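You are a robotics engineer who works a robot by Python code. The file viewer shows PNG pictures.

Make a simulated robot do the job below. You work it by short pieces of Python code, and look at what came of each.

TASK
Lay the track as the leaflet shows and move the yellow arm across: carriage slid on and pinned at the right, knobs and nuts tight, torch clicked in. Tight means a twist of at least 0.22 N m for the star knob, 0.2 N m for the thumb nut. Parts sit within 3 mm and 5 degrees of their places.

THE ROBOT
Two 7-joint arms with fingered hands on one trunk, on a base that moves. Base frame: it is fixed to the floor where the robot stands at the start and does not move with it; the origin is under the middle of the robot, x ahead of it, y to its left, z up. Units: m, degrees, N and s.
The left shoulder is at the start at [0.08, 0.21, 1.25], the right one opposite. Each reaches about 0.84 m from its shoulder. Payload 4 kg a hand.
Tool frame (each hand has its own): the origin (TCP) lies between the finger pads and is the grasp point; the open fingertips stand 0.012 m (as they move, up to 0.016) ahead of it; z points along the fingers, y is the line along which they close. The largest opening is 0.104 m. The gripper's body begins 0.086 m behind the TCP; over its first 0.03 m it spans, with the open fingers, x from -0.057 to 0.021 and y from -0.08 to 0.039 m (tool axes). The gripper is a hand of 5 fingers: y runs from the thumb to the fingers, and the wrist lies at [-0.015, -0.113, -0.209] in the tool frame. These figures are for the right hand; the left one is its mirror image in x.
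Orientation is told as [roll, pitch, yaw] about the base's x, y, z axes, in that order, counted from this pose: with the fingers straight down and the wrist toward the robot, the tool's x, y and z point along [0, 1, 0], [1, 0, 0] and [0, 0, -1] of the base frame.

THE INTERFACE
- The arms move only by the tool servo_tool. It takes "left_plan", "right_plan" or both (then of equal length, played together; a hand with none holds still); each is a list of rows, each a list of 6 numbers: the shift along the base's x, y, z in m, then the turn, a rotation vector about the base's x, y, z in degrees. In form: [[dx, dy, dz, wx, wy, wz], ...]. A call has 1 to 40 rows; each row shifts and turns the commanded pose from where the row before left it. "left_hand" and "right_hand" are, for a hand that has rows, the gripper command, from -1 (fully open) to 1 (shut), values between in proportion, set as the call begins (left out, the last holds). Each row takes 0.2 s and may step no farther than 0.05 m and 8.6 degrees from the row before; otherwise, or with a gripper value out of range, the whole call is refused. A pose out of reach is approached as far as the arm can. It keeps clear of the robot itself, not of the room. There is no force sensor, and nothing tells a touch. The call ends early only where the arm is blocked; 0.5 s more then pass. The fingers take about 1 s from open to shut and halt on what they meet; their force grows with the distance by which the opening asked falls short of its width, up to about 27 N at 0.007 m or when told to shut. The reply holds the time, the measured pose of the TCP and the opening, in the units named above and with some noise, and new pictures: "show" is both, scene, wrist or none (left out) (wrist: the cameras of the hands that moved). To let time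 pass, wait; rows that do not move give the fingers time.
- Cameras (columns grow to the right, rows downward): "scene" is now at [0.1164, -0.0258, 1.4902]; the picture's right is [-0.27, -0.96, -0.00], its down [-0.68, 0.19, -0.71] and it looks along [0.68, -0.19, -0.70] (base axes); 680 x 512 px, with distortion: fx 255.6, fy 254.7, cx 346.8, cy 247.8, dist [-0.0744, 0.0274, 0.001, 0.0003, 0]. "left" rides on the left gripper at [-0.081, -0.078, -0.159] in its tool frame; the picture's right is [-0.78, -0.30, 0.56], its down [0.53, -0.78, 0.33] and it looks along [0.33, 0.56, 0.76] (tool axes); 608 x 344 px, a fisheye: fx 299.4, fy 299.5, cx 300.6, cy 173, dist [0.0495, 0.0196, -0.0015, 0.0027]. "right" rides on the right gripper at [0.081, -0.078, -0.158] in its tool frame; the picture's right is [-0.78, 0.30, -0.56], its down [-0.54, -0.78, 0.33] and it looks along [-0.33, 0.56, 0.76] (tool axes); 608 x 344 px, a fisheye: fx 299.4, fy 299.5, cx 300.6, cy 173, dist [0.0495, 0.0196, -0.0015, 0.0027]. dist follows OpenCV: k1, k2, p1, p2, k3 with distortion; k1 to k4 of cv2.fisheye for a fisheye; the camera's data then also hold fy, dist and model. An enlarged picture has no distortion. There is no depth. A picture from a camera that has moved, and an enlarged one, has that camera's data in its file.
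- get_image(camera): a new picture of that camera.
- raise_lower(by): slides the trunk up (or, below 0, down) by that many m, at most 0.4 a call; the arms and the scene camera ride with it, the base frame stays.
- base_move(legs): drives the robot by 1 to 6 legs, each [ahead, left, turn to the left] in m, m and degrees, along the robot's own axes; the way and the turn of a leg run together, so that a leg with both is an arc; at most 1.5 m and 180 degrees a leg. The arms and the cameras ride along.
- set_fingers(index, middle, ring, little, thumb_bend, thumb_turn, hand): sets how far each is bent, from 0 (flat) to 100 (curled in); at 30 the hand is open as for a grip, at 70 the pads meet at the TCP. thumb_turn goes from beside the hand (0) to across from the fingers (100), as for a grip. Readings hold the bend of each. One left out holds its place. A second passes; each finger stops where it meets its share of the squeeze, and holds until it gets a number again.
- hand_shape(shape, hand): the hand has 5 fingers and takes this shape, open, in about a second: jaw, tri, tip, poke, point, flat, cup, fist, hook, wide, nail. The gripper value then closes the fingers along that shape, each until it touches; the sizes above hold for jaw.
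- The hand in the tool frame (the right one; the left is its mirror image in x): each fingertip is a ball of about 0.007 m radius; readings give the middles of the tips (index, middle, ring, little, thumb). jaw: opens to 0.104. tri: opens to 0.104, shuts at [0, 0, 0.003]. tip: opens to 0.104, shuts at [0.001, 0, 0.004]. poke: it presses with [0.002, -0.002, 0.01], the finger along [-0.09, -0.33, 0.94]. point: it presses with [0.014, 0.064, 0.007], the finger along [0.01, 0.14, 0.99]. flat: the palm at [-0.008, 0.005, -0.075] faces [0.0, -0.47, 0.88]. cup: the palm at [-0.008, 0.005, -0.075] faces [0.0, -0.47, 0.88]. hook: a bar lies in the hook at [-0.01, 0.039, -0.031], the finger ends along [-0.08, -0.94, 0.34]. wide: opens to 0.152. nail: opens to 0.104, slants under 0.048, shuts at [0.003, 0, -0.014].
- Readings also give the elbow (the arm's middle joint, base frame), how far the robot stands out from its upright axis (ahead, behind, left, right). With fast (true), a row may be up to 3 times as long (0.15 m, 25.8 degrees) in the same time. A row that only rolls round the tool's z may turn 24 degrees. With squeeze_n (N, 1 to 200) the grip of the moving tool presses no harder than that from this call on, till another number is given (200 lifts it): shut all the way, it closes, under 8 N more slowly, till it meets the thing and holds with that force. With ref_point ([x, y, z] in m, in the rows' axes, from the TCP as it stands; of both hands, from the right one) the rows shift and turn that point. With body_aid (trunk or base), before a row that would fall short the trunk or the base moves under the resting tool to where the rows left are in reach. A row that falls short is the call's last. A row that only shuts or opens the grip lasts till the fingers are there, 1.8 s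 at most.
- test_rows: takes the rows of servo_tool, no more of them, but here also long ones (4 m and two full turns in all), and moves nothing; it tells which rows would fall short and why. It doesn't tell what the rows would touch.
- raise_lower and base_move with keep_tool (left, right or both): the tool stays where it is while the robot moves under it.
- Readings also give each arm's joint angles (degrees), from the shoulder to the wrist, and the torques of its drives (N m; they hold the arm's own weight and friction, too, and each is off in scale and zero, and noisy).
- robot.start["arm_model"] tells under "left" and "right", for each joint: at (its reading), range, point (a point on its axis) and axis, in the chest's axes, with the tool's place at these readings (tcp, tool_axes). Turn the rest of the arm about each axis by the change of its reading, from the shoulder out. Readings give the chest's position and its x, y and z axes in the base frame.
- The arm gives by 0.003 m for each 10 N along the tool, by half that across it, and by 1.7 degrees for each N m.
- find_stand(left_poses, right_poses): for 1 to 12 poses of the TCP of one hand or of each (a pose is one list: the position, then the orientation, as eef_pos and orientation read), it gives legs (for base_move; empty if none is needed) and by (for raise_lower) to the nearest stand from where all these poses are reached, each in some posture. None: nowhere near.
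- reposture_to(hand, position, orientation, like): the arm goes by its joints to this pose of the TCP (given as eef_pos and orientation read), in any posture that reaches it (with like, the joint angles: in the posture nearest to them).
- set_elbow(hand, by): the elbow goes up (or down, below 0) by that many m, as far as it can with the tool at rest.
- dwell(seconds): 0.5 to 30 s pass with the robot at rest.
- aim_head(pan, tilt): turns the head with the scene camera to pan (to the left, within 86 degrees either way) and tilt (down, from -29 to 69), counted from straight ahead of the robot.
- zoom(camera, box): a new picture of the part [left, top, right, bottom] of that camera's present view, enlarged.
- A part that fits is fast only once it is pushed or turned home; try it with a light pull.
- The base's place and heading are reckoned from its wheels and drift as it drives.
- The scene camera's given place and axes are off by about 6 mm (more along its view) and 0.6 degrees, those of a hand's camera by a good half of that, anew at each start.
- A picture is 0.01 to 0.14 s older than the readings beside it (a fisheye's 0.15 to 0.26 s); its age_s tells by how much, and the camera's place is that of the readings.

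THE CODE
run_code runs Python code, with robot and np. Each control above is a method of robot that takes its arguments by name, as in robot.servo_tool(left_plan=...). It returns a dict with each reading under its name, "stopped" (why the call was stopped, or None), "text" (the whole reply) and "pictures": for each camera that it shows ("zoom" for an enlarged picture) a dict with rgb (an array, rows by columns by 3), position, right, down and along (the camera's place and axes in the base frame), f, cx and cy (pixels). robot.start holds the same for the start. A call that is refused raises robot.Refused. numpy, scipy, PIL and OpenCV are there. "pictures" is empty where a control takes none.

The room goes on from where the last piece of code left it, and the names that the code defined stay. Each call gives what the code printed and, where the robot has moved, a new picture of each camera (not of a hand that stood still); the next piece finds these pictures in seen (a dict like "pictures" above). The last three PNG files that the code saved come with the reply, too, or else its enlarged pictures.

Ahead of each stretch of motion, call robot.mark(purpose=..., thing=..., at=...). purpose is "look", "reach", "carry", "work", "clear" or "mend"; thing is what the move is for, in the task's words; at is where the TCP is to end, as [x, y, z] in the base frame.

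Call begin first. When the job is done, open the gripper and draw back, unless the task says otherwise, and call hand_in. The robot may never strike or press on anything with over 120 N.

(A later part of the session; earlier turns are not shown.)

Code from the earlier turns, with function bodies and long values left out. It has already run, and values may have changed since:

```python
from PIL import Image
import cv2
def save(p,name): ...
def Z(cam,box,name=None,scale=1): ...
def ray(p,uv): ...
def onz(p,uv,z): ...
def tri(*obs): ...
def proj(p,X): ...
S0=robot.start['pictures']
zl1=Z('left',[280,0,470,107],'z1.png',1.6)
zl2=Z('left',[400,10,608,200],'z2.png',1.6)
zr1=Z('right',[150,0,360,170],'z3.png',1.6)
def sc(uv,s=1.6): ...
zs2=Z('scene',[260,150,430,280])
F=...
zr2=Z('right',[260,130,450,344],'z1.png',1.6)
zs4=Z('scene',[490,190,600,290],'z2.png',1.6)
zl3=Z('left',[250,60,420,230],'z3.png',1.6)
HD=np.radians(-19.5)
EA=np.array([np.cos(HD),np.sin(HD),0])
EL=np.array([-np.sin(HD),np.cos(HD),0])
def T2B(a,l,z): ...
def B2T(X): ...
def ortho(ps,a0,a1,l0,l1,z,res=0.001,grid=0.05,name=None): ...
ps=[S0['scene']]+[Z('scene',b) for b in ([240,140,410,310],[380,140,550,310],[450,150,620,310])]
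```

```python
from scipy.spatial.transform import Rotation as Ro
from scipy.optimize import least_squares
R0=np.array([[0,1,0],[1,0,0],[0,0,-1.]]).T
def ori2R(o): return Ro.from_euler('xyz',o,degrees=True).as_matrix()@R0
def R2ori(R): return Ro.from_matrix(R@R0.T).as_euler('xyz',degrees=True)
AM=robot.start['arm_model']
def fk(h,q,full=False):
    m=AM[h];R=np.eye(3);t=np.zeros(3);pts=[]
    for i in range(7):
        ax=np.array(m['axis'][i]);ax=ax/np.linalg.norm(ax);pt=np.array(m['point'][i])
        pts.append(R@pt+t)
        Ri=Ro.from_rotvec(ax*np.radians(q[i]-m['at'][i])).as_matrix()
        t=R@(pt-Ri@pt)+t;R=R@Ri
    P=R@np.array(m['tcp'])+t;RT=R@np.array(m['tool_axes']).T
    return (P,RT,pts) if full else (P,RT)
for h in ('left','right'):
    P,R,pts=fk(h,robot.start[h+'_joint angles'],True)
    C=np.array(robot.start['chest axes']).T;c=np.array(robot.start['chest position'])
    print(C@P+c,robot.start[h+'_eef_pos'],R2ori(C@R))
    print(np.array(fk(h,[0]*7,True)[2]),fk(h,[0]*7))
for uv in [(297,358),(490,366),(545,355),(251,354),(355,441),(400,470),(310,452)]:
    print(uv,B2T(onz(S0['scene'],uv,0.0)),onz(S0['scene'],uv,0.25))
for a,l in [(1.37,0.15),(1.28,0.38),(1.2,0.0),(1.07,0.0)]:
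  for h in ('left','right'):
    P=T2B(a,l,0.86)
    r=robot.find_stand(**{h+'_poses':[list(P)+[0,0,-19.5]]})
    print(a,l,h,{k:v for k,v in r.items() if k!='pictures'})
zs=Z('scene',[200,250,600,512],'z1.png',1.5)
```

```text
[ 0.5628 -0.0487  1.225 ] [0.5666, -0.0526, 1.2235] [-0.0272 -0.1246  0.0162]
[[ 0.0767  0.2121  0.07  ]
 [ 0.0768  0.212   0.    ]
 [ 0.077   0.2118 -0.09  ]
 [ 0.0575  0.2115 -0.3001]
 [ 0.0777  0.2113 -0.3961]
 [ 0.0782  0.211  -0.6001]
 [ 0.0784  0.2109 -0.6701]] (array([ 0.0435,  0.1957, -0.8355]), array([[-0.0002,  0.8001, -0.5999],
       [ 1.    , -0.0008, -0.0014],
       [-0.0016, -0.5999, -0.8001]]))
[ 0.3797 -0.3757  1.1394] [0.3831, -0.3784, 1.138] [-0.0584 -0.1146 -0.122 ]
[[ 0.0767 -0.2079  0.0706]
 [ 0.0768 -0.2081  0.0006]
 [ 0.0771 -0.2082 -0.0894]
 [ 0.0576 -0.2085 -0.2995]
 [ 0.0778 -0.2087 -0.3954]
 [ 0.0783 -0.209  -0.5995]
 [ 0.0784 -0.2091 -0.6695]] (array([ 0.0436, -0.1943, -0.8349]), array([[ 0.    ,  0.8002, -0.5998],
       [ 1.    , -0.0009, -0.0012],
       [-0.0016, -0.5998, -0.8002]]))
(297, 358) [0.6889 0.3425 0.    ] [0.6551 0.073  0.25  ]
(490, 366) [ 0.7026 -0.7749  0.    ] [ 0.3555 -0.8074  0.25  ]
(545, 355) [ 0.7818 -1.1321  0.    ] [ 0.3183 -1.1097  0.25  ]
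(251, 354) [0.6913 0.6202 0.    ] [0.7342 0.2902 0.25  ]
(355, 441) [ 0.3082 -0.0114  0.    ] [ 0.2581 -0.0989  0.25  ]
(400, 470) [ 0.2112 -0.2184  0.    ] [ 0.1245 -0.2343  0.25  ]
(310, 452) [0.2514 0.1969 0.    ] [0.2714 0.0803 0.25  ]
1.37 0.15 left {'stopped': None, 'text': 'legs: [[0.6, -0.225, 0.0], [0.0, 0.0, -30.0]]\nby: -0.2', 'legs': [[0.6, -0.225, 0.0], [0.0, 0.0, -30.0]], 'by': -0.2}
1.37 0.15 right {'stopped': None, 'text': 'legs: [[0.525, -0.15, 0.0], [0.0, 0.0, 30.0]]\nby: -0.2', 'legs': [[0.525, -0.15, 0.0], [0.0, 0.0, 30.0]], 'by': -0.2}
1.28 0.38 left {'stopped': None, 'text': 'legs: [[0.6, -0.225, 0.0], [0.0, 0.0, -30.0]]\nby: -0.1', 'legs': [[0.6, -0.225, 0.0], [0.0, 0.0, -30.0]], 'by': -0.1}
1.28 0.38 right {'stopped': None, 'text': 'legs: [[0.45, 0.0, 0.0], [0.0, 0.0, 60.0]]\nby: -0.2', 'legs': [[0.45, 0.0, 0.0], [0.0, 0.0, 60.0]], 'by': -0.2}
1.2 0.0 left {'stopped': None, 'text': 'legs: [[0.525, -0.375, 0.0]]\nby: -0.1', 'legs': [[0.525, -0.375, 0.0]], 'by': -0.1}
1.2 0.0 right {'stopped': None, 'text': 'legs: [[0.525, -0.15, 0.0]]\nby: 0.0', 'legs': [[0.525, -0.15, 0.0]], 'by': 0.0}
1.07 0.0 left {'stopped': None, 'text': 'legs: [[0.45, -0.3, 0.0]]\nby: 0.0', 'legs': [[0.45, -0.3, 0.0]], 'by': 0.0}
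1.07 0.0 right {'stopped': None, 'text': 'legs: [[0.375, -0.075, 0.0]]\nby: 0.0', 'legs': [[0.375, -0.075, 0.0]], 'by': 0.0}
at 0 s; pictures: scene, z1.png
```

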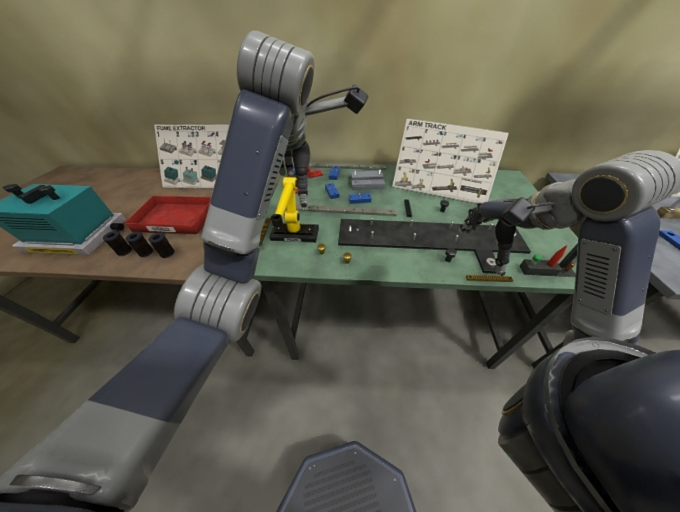

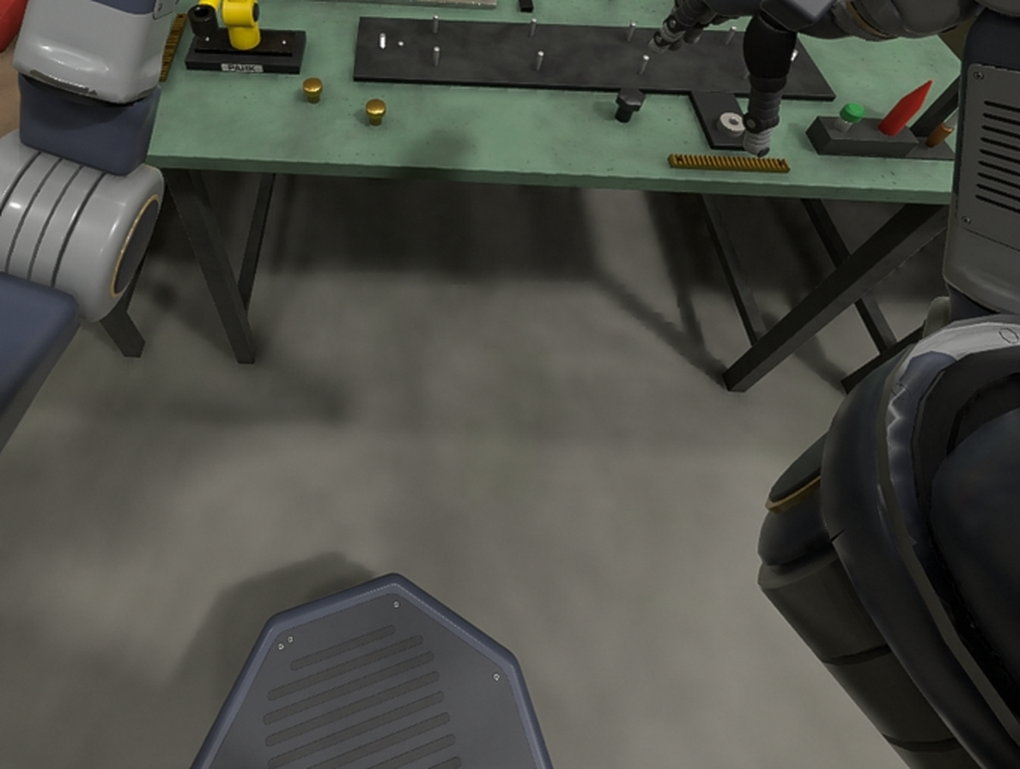

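```python
robot.mark(purpose='look',thing='bench edge and own trunk',at=robot.start['right_eef_pos'])
r=robot.aim_head(pan=0,tilt=69)
print(r['text'])
sp=r['pictures']['scene']
print({k:v for k,v in sp.items() if k!='rgb'})
```

```text
t: 1.3
left_eef_pos: [0.5663, -0.0525, 1.2238]
left_orientation: [0.1, 0.1, 0.0]
left_width: 0.1038
left_shape: jaw
left_bend: [30.0, 30.0, 30.0, 30.0, 30.0, 97.0]
left_fingertips: [[-0.0059, 0.0581, 0.0032], [0.0102, 0.0591, 0.0028], [0.028, 0.0597, 0.0008], [0.0429, 0.0573, -0.0192], [0.0003, -0.0586, 0.0024]]
left_joint angles: [-23.5, 80.9, -16.9, 66.5, -1.7, -114.3, 30.1]
left_joint torques: [0.67, 12.88, 0.87, 3.63, -0.52, 0.88, -0.22]
left_elbow: [0.3499, 0.0959, 1.1827]
right_eef_pos: [0.3827, -0.3781, 1.1381]
right_orientation: [0.2, 0.1, 0.0]
right_width: 0.1036
right_shape: jaw
right_bend: [30.0, 30.0, 30.0, 30.0, 30.0, 97.0]
right_fingertips: [[0.0057, 0.0583, 0.003], [-0.0112, 0.0586, 0.0039], [-0.0275, 0.0588, 0.0004], [-0.043, 0.0565, -0.0192], [-0.0003, -0.0583, 0.0023]]
right_joint angles: [73.4, 59.4, -32.4, 117.4, 63.6, -115.5, 9.6]
right_joint torques: [-0.27, 9.42, 2.21, 0.97, 0.14, 0.72, 0.08]
right_elbow: [0.1391, -0.4527, 1.0824]
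trunk travel left (down, up): [-0.625, 0.215]
robot x, y, heading: [0.0003, 0.0005, 0.1]
stands out: [0.642, 0.27, 0.293, 0.524]
chest position: [0.0027, -0.0016, 1.2493]
chest axes: [[1.0, 0.0, -0.0025], [0.0, 1.0, 0.0016], [0.0025, -0.0016, 1.0]]
head pan, tilt: [0.1, 68.7]
{'position': array([ 0.0918, -0.0022,  1.4595]), 'right': array([ 0.0013, -1.    , -0.0016]), 'down': array([-0.9324, -0.0006, -0.3614]), 'along': array([ 0.3614,  0.0019, -0.9324]), 'f': 255.6, 'cx': 346.8, 'cy': 247.8, 'fy': 254.7, 'dist': array([-0.0744,  0.0274,  0.001 ,  0.0003,  0.    ]), 'model': 'radial', 'age_s': 0.022}
at 1 s; pictures: scene
```

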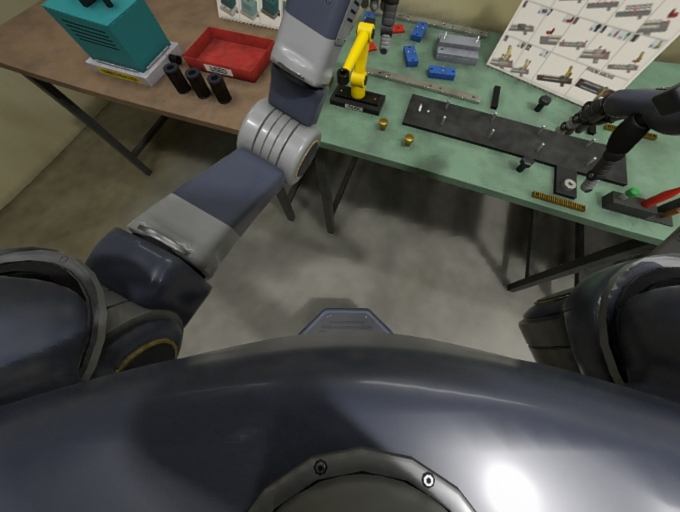

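```python
za=Z('scene',[320,0,450,120],'z1.png',1.5)
zb=Z('scene',[540,80,680,240],'z2.png',1.5)
zl4=Z('left',[280,0,400,110],'z3.png',1.5)
```

```text
at 1 s; pictures: z1.png, z2.png, z3.png
```

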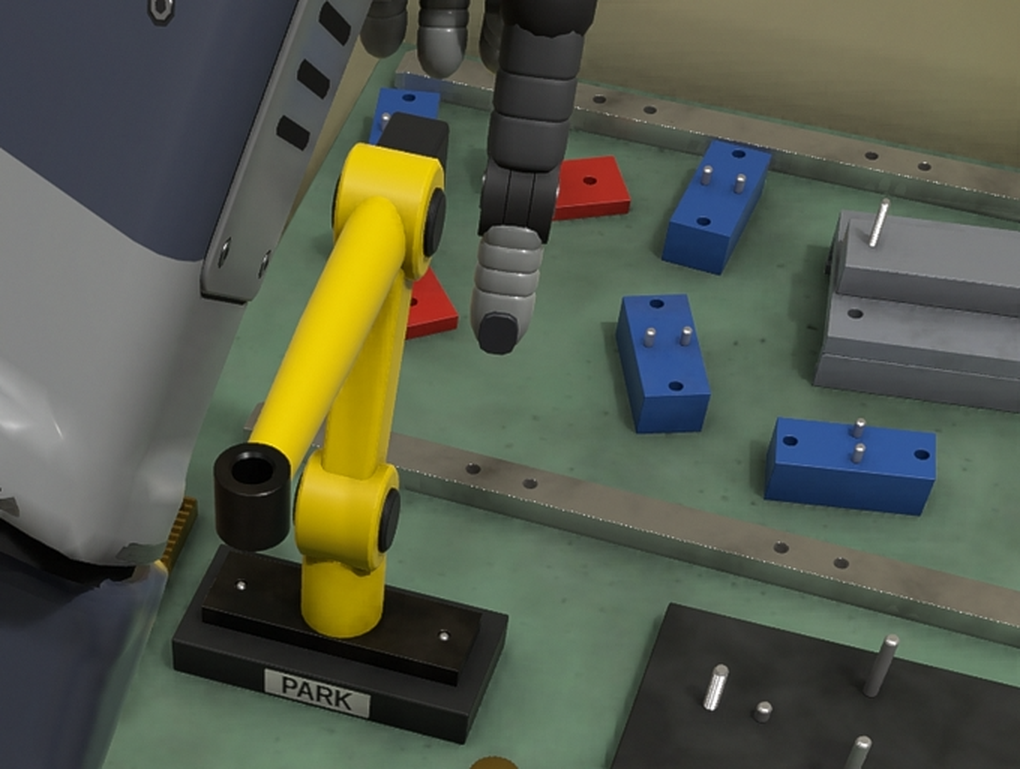

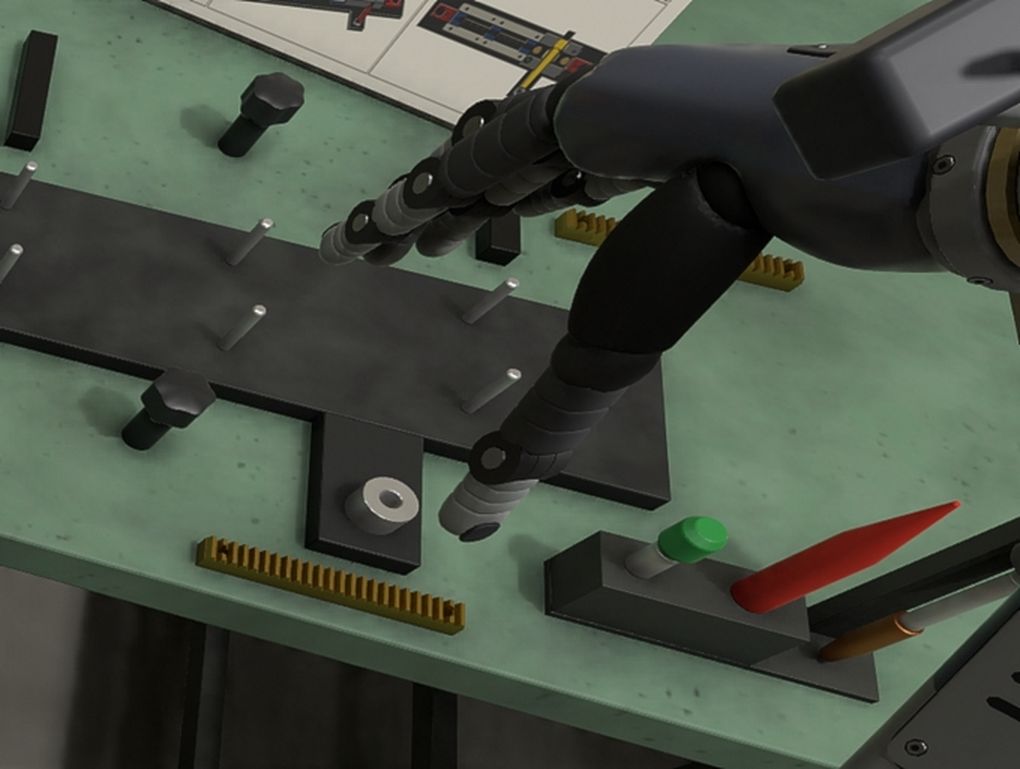

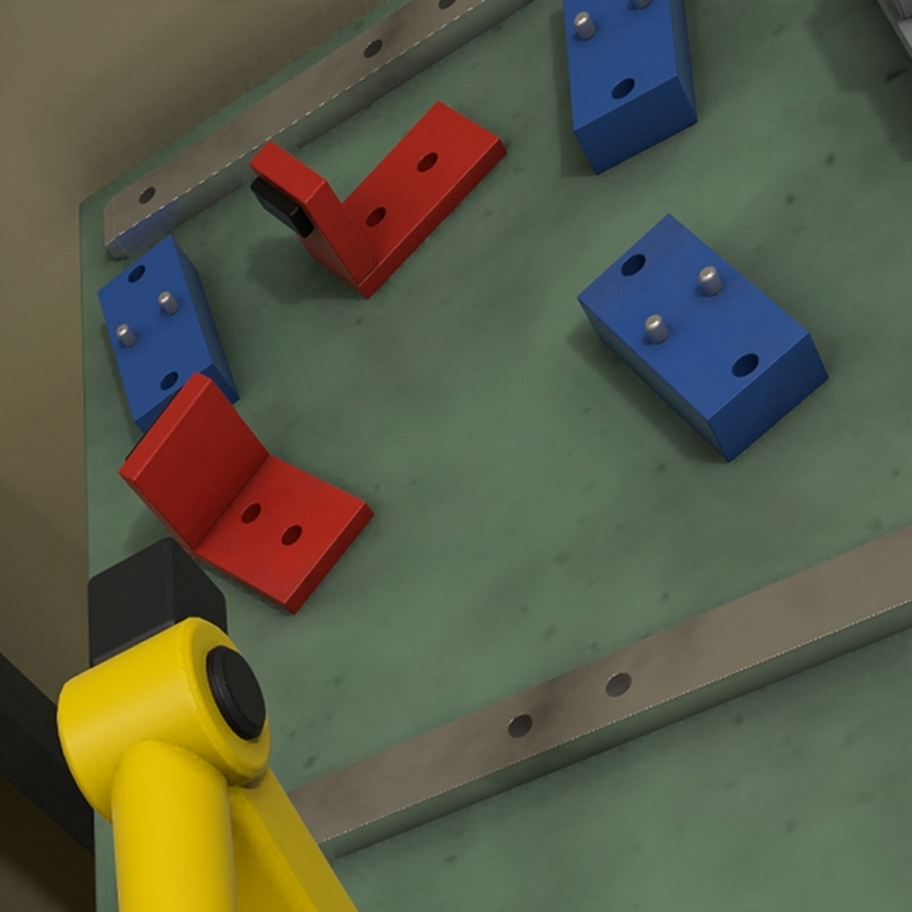

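```python
CAL={c:np.zeros(6) for c in ('scene','left','right')}
def camR(p):
    M=np.stack([p['right'],p['down'],p['along']],1); u,_,vt=np.linalg.svd(M); return u@vt
def cor(p,c,extra=None):
    q=dict(p); R=camR(p)
    q['position']=np.array(p['position'])+R@c[:3]; R=R@Ro.from_rotvec(c[3:]).as_matrix()
    q['right'],q['down'],q['along']=R.T
    return q
for p in (zl1,zl2,zl3,zl4): p['cam']='left'
for p in (zr1,zr2): p['cam']='right'
for p in (zs2,za,zb,zs4): p['cam']='scene'
s15=lambda uv: sc(uv,1.5)
F['stud top'].append((za,s15((721,669))));F['dowel top'].append((za,s15((764,706))));F['pin1 far top'].append((za,s15((892,639))));F['pin1 near top'].append((za,s15((863,741))))
F['plate FL'].append((za,s15((671,604))));F['rail hole2'].append((za,s15((841,563))));F['rail hole3'].append((za,s15((781,548))));F['rail hole4'].append((za,s15((530,483))));F['rail hole5'].append((za,s15((473,468))))
F['slp hole L'].append((za,s15((790,441))));F['slp hole R'].append((za,s15((921,454))))
del F['slp bottom L']
F['S4 far hole']=[(za,s15((409,97))),(zl4,s15((137,273)))]
F['S4 near hole']=[(zl1,sc((107,476))),(zl4,s15((169,381)))]; del F['S4 near hole']
F['S3 far hole']=[(za,s15((738,154))),(zl1,sc((386,205))),(zr1,sc((771,70)))]
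F['S3 near hole']=[(za,s15((703,221))),(zl1,sc((393,291))),(zr1,sc((712,76)))]
F['S2 far hole']=[(za,s15((656,304))),(zl1,sc((401,403))),(zr1,sc((631,81)))]
F['S2 near hole']=[(za,s15((676,386))),(zl1,sc((471,467))),(zr1,sc((597,136)))]
F['S2 bottom']=[(za,s15((637,432))),(zl1,sc((461,527))),(zr1,sc((552,148)))]
F['frail h1']=[(za,s15((599,99))),(zl1,sc((236,266)))]
F['frail h2']=[(za,s15((650,110))),(zl1,sc((283,235)))]
F['frail h3']=[(za,s15((871,156))),(zl1,sc((511,88))),(zr1,sc((861,162)))]
F['frail h4']=[(za,s15((924,166))),(zl1,sc((571,49))),(zr1,sc((889,201)))]
F['car hole']=[(za,s15((855,314))),(zl1,sc((606,249))),(zr1,sc((768,218)))]
F['car stud']=[(za,s15((886,200))),(zl1,sc((567,146))),(zr1,sc((826,160)))]
F['park R']=[(za,s15((444,635))),(zl3,sc((668,453))),(zr1,sc((184,81)))]
F['park L']=[(za,s15((241,585))),(zl3,sc((395,545)))]
F['socket']=[(za,s15((252,466))),(zl3,sc((305,703)))]
F['motor corner']=[(za,s15((448,121))),(zl3,sc((298,29)))]
F['stop1 hole']=[(za,s15((589,181))),(zl1,sc((270,338)))]
F['stop2 corner']=[(za,s15((458,317))),(zl1,sc((229,552)))]
names=list(F)
X0=np.array([tri(*F[n])[0] for n in names])
cams=('scene','left','right')
def res(x):
    C={c:x[6*i:6*i+6] for i,c in enumerate(cams)};X=x[18:].reshape(-1,3);r=[]
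    for n,P in zip(names,X):
        for p,uv in F[n]:
            r+=list((proj(cor(p,C[p['cam']]),P)-uv)/p['f']/0.0008)
    for c in cams:
        s=1 if c=='scene' else 0.6
        r+=list(C[c][:3]/(0.004*s))+list(C[c][3:]/np.radians(0.35*s))
    D=dict(zip(names,X))
    for g in (['pin1 far top','pin1 near top','pin2 far top','pin2 near top'],['rail hole','rail hole2','rail hole3','rail hole4','rail hole5','frail h1','frail h2','frail h3','frail h4'],['slp hole L','slp hole R','S4 far hole','S3 far hole','S3 near hole','S2 far hole','S2 near hole'],['plate FL','plate NL']):
        z=np.array([D[n][2] for n in g]); r+=list((z-z.mean())/0.0002)
    return np.array(r)
s=least_squares(res,np.r_[np.zeros(18),X0.ravel()],loss='soft_l1',x_scale=0.001)
for i,c in enumerate(cams): CAL[c]=s.x[6*i:6*i+6]; print(c,CAL[c][:3],np.degrees(CAL[c][3:]))
print(np.sqrt(np.mean(s.fun**2)))
D=dict(zip(names,s.x[18:].reshape(-1,3)))
for n in names: print(n,B2T(D[n]))
```

```text
scene [-0.0005 -0.0024 -0.0012] [-0.49    0.0731 -0.3663]
left [0.002  0.001  0.0039] [ 0.0195 -0.0258 -0.0525]
right [ 0.0036 -0.0007 -0.0026] [ 0.2554 -0.018   0.2233]
0.5317114615597969
stud top [0.8336 0.0474 0.8853]
dowel top [0.833  0.0195 0.8717]
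pin1 far top [ 0.8712 -0.0318  0.8959]
pin1 near top [ 0.7963 -0.0326  0.8959]
pin2 far top [ 0.8726 -0.1809  0.8959]
pin2 near top [ 0.7978 -0.1819  0.896 ]
plate FL [0.9011 0.0873 0.864 ]
plate NL [0.7633 0.0854 0.864 ]
rail hole [ 0.9623 -0.1106  0.8653]
rail hole2 [0.964  0.0043 0.8653]
rail hole3 [0.9643 0.0389 0.8653]
rail hole4 [0.9667 0.1883 0.8653]
rail hole5 [0.9673 0.2229 0.8653]
slp hole L [1.0387 0.0541 0.8749]
slp hole R [ 1.0533 -0.0199  0.8749]
S4 far hole [1.2805 0.3657 0.875 ]
S3 far hole [1.2957 0.1469 0.8749]
S3 near hole [1.2206 0.1515 0.8749]
S2 far hole [1.1318 0.1583 0.875 ]
S2 near hole [1.0623 0.1284 0.875 ]
S2 bottom [1.0489 0.1432 0.8535]
frail h1 [1.3424 0.2509 0.8653]
frail h2 [1.3428 0.2159 0.8653]
frail h3 [1.3439 0.0667 0.8653]
frail h4 [1.3444 0.0316 0.8653]
car hole [1.1528 0.0425 0.8815]
car stud [1.1885 0.0458 0.9191]
park R [0.8109 0.1934 0.8823]
park L [0.8088 0.3089 0.8828]
socket [0.6704 0.2494 1.0467]
motor corner [0.8953 0.2375 1.0591]
stop1 hole [1.2644 0.235  0.86  ]
stop2 corner [1.1079 0.2763 0.8576]
at 1 s; pictures: none, as the robot has not moved
```

```python
LAST=dict(robot.start)
def upd(r):
    global LAST
    if 'left_eef_pos' in r: LAST=r
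    return r
upd(r)
def pose(h): return np.array(LAST[h+'_eef_pos']),ori2R(LAST[h+'_orientation'])
def brief(r=None,hs=('left','right')):
    r=r or LAST
    print('t',r['t'],'stopped',r['stopped'],'base',r['robot x, y, heading'],'chest z',r['chest position'][2])
    for h in hs: print(' ',h,r[h+'_eef_pos'],r[h+'_orientation'],'w',r[h+'_width'],'q',r[h+'_joint angles'],'elb',r[h+'_elbow'])
def path_rows(P0,R0_,way,n=None,v=0.04,w=8.0,rnd=0.03):
    # way: list of (P,R); corners rounded, eased speed
    Ps=[np.array(P0,float)]+[np.array(p,float) for p,_ in way];Rs=[R0_]
    for _,R in way: Rs.append(Rs[-1] if R is None else R)
    rv=[Ro.from_matrix(Rs[i+1]@Rs[i].T).as_rotvec() for i in range(len(way))]
    c=np.array([max(np.linalg.norm(Ps[i+1]-Ps[i])/v,np.degrees(np.linalg.norm(rv[i]))/w,1e-6) for i in range(len(way))])
    S=np.r_[0,np.cumsum(c)]
    def at(s):
        i=min(np.searchsorted(S,s,'right')-1,len(way)-1);f=(s-S[i])/c[i]
        return Ps[i]+f*(Ps[i+1]-Ps[i]),Ro.from_rotvec(rv[i]*f).as_matrix()@Rs[i]
    nmin=int(np.ceil(S[-1]+ (1.0 if S[-1]>2 else 0)-1e-9)); nmin=max(nmin,1)
    n=max(n or 0,nmin)
    wt=np.ones(n)
    if n>2: wt[0]=wt[-1]=0.5
    ss=np.cumsum(wt)/wt.sum()*S[-1]
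    rows=[];Pp,Rp=Ps[0],Rs[0]
    for s in ss:
        P,R=at(min(s,S[-1]))
        rows.append([float(x) for x in np.r_[P-Pp,np.degrees(Ro.from_matrix(R@Rp.T).as_rotvec())]]);Pp,Rp=P,R
    return rows
def go(left=None,right=None,test=False,v=0.04,w=8.0,n=None,quiet=False,**kw):
    W={h:x for h,x in (('left',left),('right',right)) if x is not None}
    N=max(len(path_rows(*pose(h),x,n=n,v=v,w=w)) for h,x in W.items())
    a={h+'_plan':path_rows(*pose(h),x,n=N,v=v,w=w) for h,x in W.items()}
    if test:
        t=robot.test_rows(**a); print(N,'rows:',t['text']); return t
    r=upd(robot.servo_tool(**a,**kw))
    if not quiet: brief(r,list(W))
    if r['stopped']: print(r['text'][:400])
    return r
way=[([0.36,0.20,1.20],ori2R([0,0,-80]))]
go(left=way,test=True)
```

```text
12 rows: every row is in reach
left fingertips at the last pose, as now bent (base frame): [[0.362, 0.145, 1.198], [0.379, 0.147, 1.197], [0.396, 0.149, 1.201], [0.41, 0.154, 1.22], [0.348, 0.261, 1.199]]
at 1 s; pictures: scene
```

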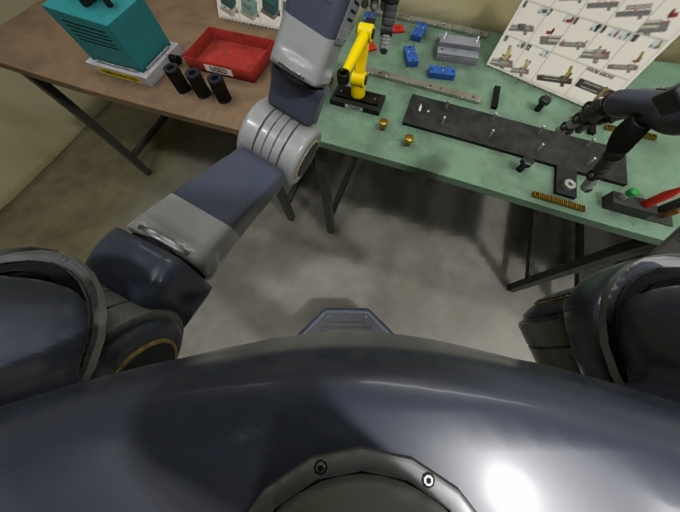

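```python
robot.mark(purpose='reach',thing='blue sleeper',at=[0.36,0.20,1.20])
r=go(left=way)
print(r['stands out'])
zc=Z('left',[400,0,608,250],'z1.png',1.5)
```

```text
t 6.2 stopped None base [0.0003, 0.0005, 0.1] chest z 1.2484
  left [0.3587, 0.203, 1.1996] [0.1, 0.0, -80.1] w 0.1038 q [62.7, 84.5, -46.2, 105.2, 118.5, -101.7, -26.6] elb [0.2023, 0.4804, 1.2072]
[0.459, 0.27, 0.555, 0.523]
at 6 s; pictures: scene, left, z1.png
```

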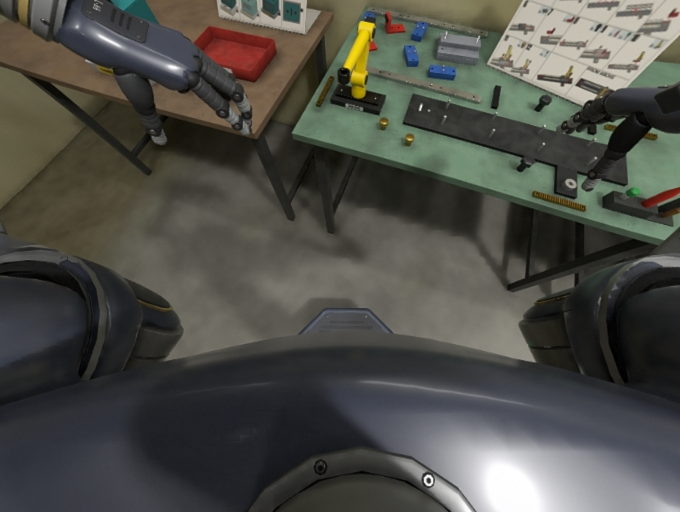

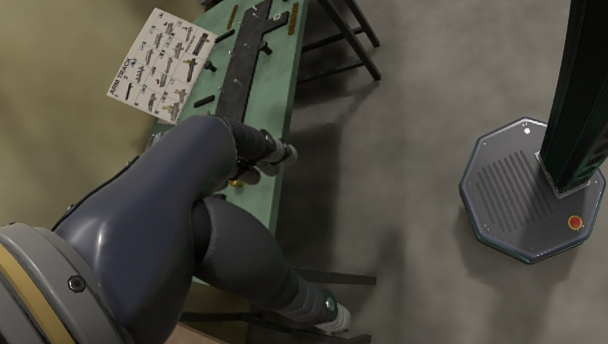

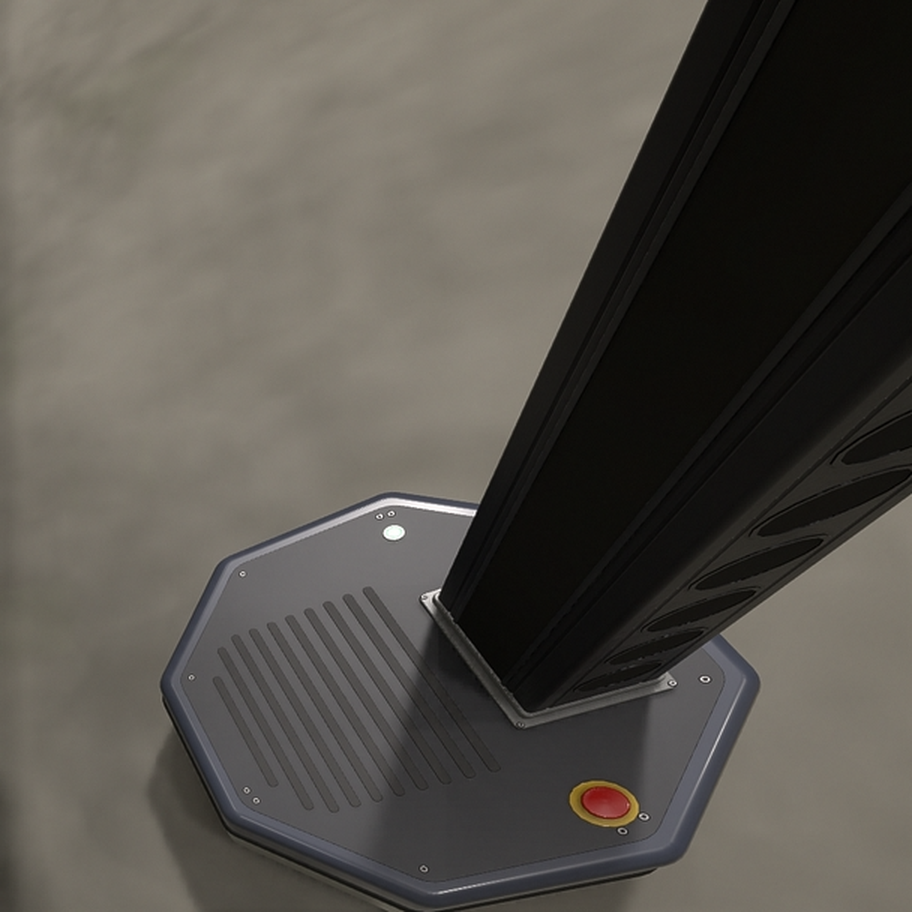

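```python
pc=cor(zc,CAL['left'])
for z in (0.15,0.2,0.25):
    print(z,onz(pc,s15([(163,695),(218,560),(390,495),(760,680),(685,858),(420,897),(228,822)]),z)[:,:2].round(3).tolist())
    print('  col',onz(pc,s15([(440,597),(524,712),(660,676)]),z)[:,:2].round(3).tolist())
# height of column edge at top of picture
c0=onz(pc,s15((440,597)),0.22)
for z in (0.6,0.8,0.9,1.0): print(z,onz(pc,s15((708,0)),z))
sp=cor(seen['scene'],CAL['scene'])
for uv in [(331,233),(292,220),(510,290),(292,133),(256,136)]: print(uv,B2T(onz(sp,uv,0)),B2T(onz(sp,uv,0.853)))
zd=Z('scene',[280,0,450,150],'z1.png',1.5)
```

```text
0.15 [[0.243, -0.112], [0.088, -0.289], [-0.136, -0.281], [-0.288, 0.089], [-0.139, 0.243], [0.089, 0.229], [0.241, 0.09]]
  col [[-0.109, -0.115], [-0.105, 0.055], [-0.226, 0.057]]
0.2 [[0.244, -0.097], [0.095, -0.266], [-0.119, -0.258], [-0.265, 0.096], [-0.122, 0.244], [0.096, 0.231], [0.242, 0.098]]
  col [[-0.093, -0.099], [-0.09, 0.064], [-0.206, 0.066]]
0.25 [[0.245, -0.081], [0.102, -0.243], [-0.102, -0.236], [-0.242, 0.103], [-0.105, 0.245], [0.104, 0.232], [0.243, 0.105]]
  col [[-0.078, -0.084], [-0.074, 0.072], [-0.186, 0.074]]
0.6 [-0.3868 -0.4052  0.6   ]
0.8 [-0.2144 -0.2278  0.8   ]
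0.9 [-0.1282 -0.139   0.9   ]
1.0 [-0.042  -0.0503  1.    ]
(331, 233) [0.6678 0.3413 0.    ] [0.3287 0.1602 0.853 ]
(292, 220) [0.668  0.6091 0.    ] [0.3288 0.2715 0.853 ]
(510, 290) [ 0.6867 -0.783   0.    ] [ 0.3365 -0.3072  0.853 ]
(292, 133) [1.3392 0.9178 0.    ] [0.6078 0.3998 0.853 ]
(256, 136) [1.2237 1.1637 0.    ] [0.5598 0.502  0.853 ]
at 6 s; pictures: z1.png
```

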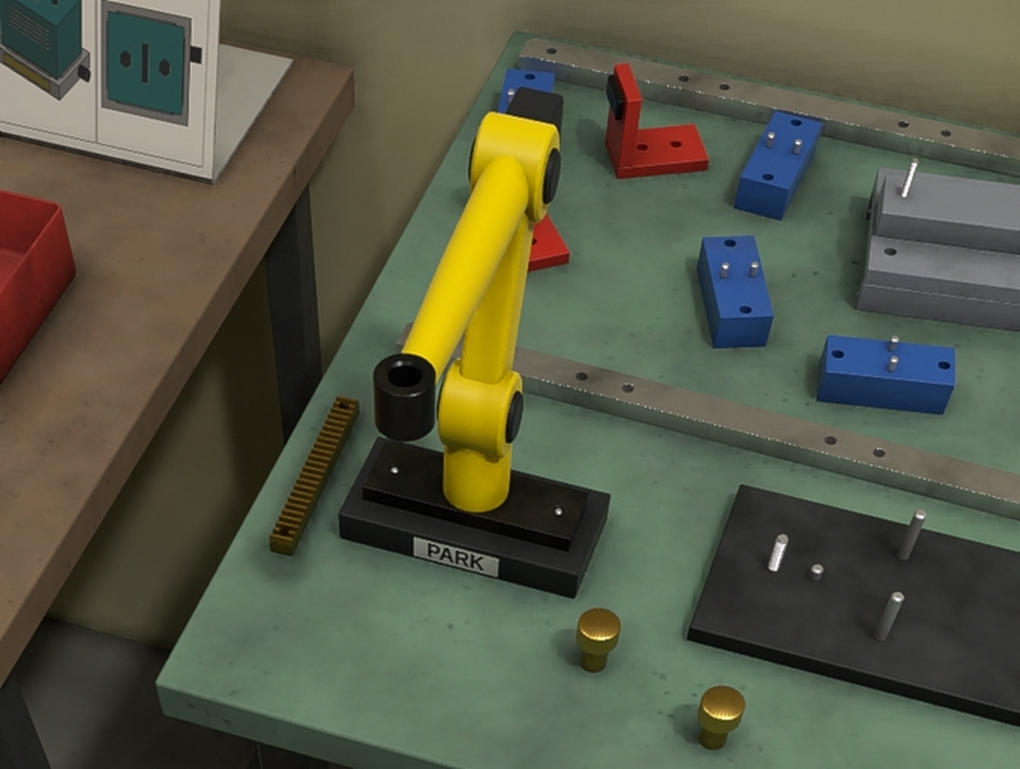

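```python
pl=cor(seen['left'],CAL['left'])
for x,y in [(0.1,0),(0.05,0),(0,0),(-0.07,0),(0.05,0.12),(-0.05,0.1),(0.05,0.2)]:
    zz=[z for z in np.arange(0.8,1.3,0.01) if (lambda u:0<u[0]<608 and 0<u[1]<344)(proj(pl,[x,y,z]))]
    print(x,y,'visible up to',max(zz) if zz else None)
pd=cor(zd,CAL['scene'])
print('wall foot',[B2T(onz(pd,s15(u),0)) for u in [(52,620),(165,655)]])
print('bench corners',[B2T(onz(pd,s15(u),0.853)) for u in [(157,686),(516,32),(1019,130)]])
print('rack',[B2T(onz(pd,s15(u),0.865)) for u in [(283,533),(343,406)]])
print('stop1',[B2T(onz(pd,s15(u),0.861)) for u in [(642,147),(676,144),(708,158),(696,125),(619,168)]])
for i in range(4):
    g=robot.get_image(camera='left'); print(g['pictures']['left']['position'],g['pictures']['left']['along'],g.get('left_eef_pos'),g.get('t'))
print(g.keys())
```

```text
0.1 0 visible up to 1.0800000000000003
0.05 0 visible up to 1.0500000000000003
0 0 visible up to 1.0300000000000002
-0.07 0 visible up to 0.9800000000000002
0.05 0.12 visible up to 1.0400000000000003
-0.05 0.1 visible up to None
0.05 0.2 visible up to 0.8900000000000001
wall foot [array([1.4042, 1.1308, 0.    ]), array([1.3993, 0.9305, 0.    ])]
bench corners [array([0.6068, 0.3991, 0.853 ]), array([1.3835, 0.4097, 0.853 ]), array([ 1.3955, -0.0247,  0.853 ])]
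rack [array([0.7483, 0.3671, 0.865 ]), array([0.8784, 0.374 , 0.865 ])]
stop1 [array([1.2498, 0.2589, 0.861 ]), array([1.2631, 0.2341, 0.861 ]), array([1.2543, 0.205 , 0.861 ]), array([1.2933, 0.2256, 0.861 ]), array([1.2171, 0.2686, 0.861 ])]
[0.2644 0.2662 1.3603] [ 0.4256 -0.4903 -0.7605] None None
[0.2644 0.2662 1.3603] [ 0.4256 -0.4903 -0.7605] None None
[0.2644 0.2662 1.3603] [ 0.4256 -0.4903 -0.7605] None None
[0.2644 0.2662 1.3603] [ 0.4256 -0.4903 -0.7605] None None
dict_keys(['stopped', 'text', 'taken', 'pictures'])
at 6 s; pictures: none, as the robot has not moved
```

```python
def leg_to(P,hd):
    x,y,h=LAST['robot x, y, heading'];th=np.radians(hd-h)
    D=Ro.from_euler('z',-h,degrees=True).apply([P[0]-x,P[1]-y,0])
    k=1 if abs(th)<1e-4 else (th/2)/np.sin(th/2)
    v=k*Ro.from_euler('z',-th/2).apply(D)
    return [float(v[0]),float(v[1]),float(hd-h)]
Pw=T2B(0.50,-0.02,0); lg=leg_to(Pw,-14.0); print(Pw,lg)
robot.mark(purpose='reach',thing='blue sleeper',at=list(T2B(0.914,-0.363,1.138)))
r=upd(robot.base_move(legs=[lg])); brief(); print(r['chest position'],r['chest axes'])
```

```text
[ 0.4646 -0.1858  0.    ] [0.48469238872532683, -0.12902585150094356, -14.1]
t 9.9 stopped None base [0.4607, -0.1906, -14.6] chest z 1.248
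  left [0.8575, -0.0831, 1.2002] [-0.1, 0.0, -94.9] w 0.1038 q [62.7, 84.4, -46.2, 105.0, 118.5, -101.8, -26.8] elb [0.7763, 0.2232, 1.2082]
  right [0.7344, -0.651, 1.1377] [0.1, 0.2, -14.7] w 0.1036 q [73.3, 59.7, -32.3, 117.0, 63.7, -115.5, 9.5] elb [0.4816, -0.6654, 1.0804]
[0.463, -0.1902, 1.248] [[0.9673, -0.2537, -0.0025], [0.2537, 0.9673, 0.0004], [0.0023, -0.001, 1.0]]
at 10 s; pictures: scene, right, left
```

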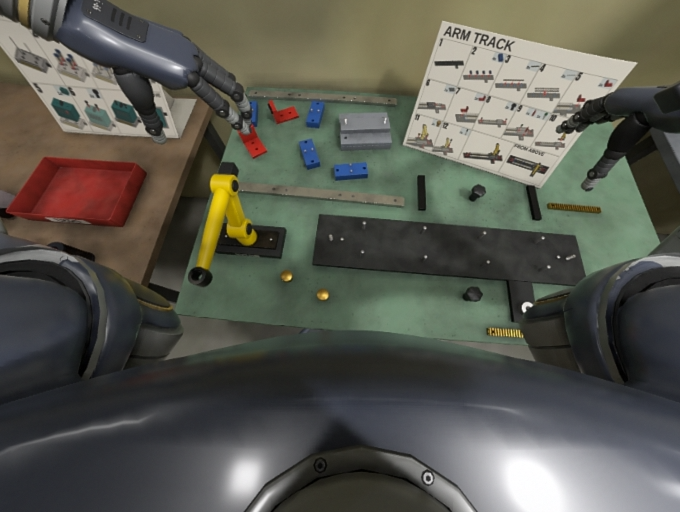

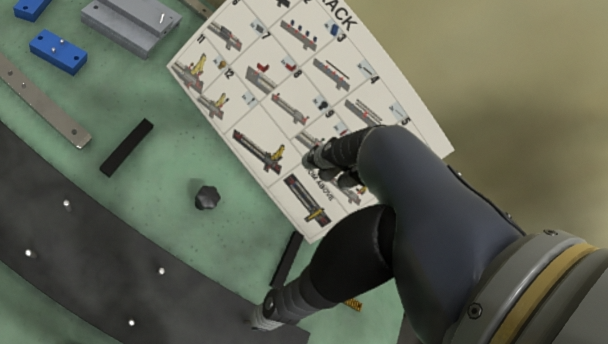

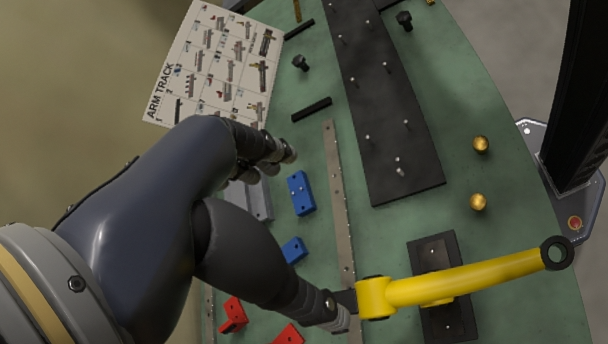

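```python
def rect_leaf(cam,box,name,scale=1.7): return Z(cam,box,name,scale)
Z('scene',[455,40,565,110],'z1.png',2)
Z('scene',[530,55,640,135],'z2.png',2)
Z('scene',[400,95,570,190],'z3.png',2.2)
```

```text
at 10 s; pictures: z1.png, z2.png, z3.png
```

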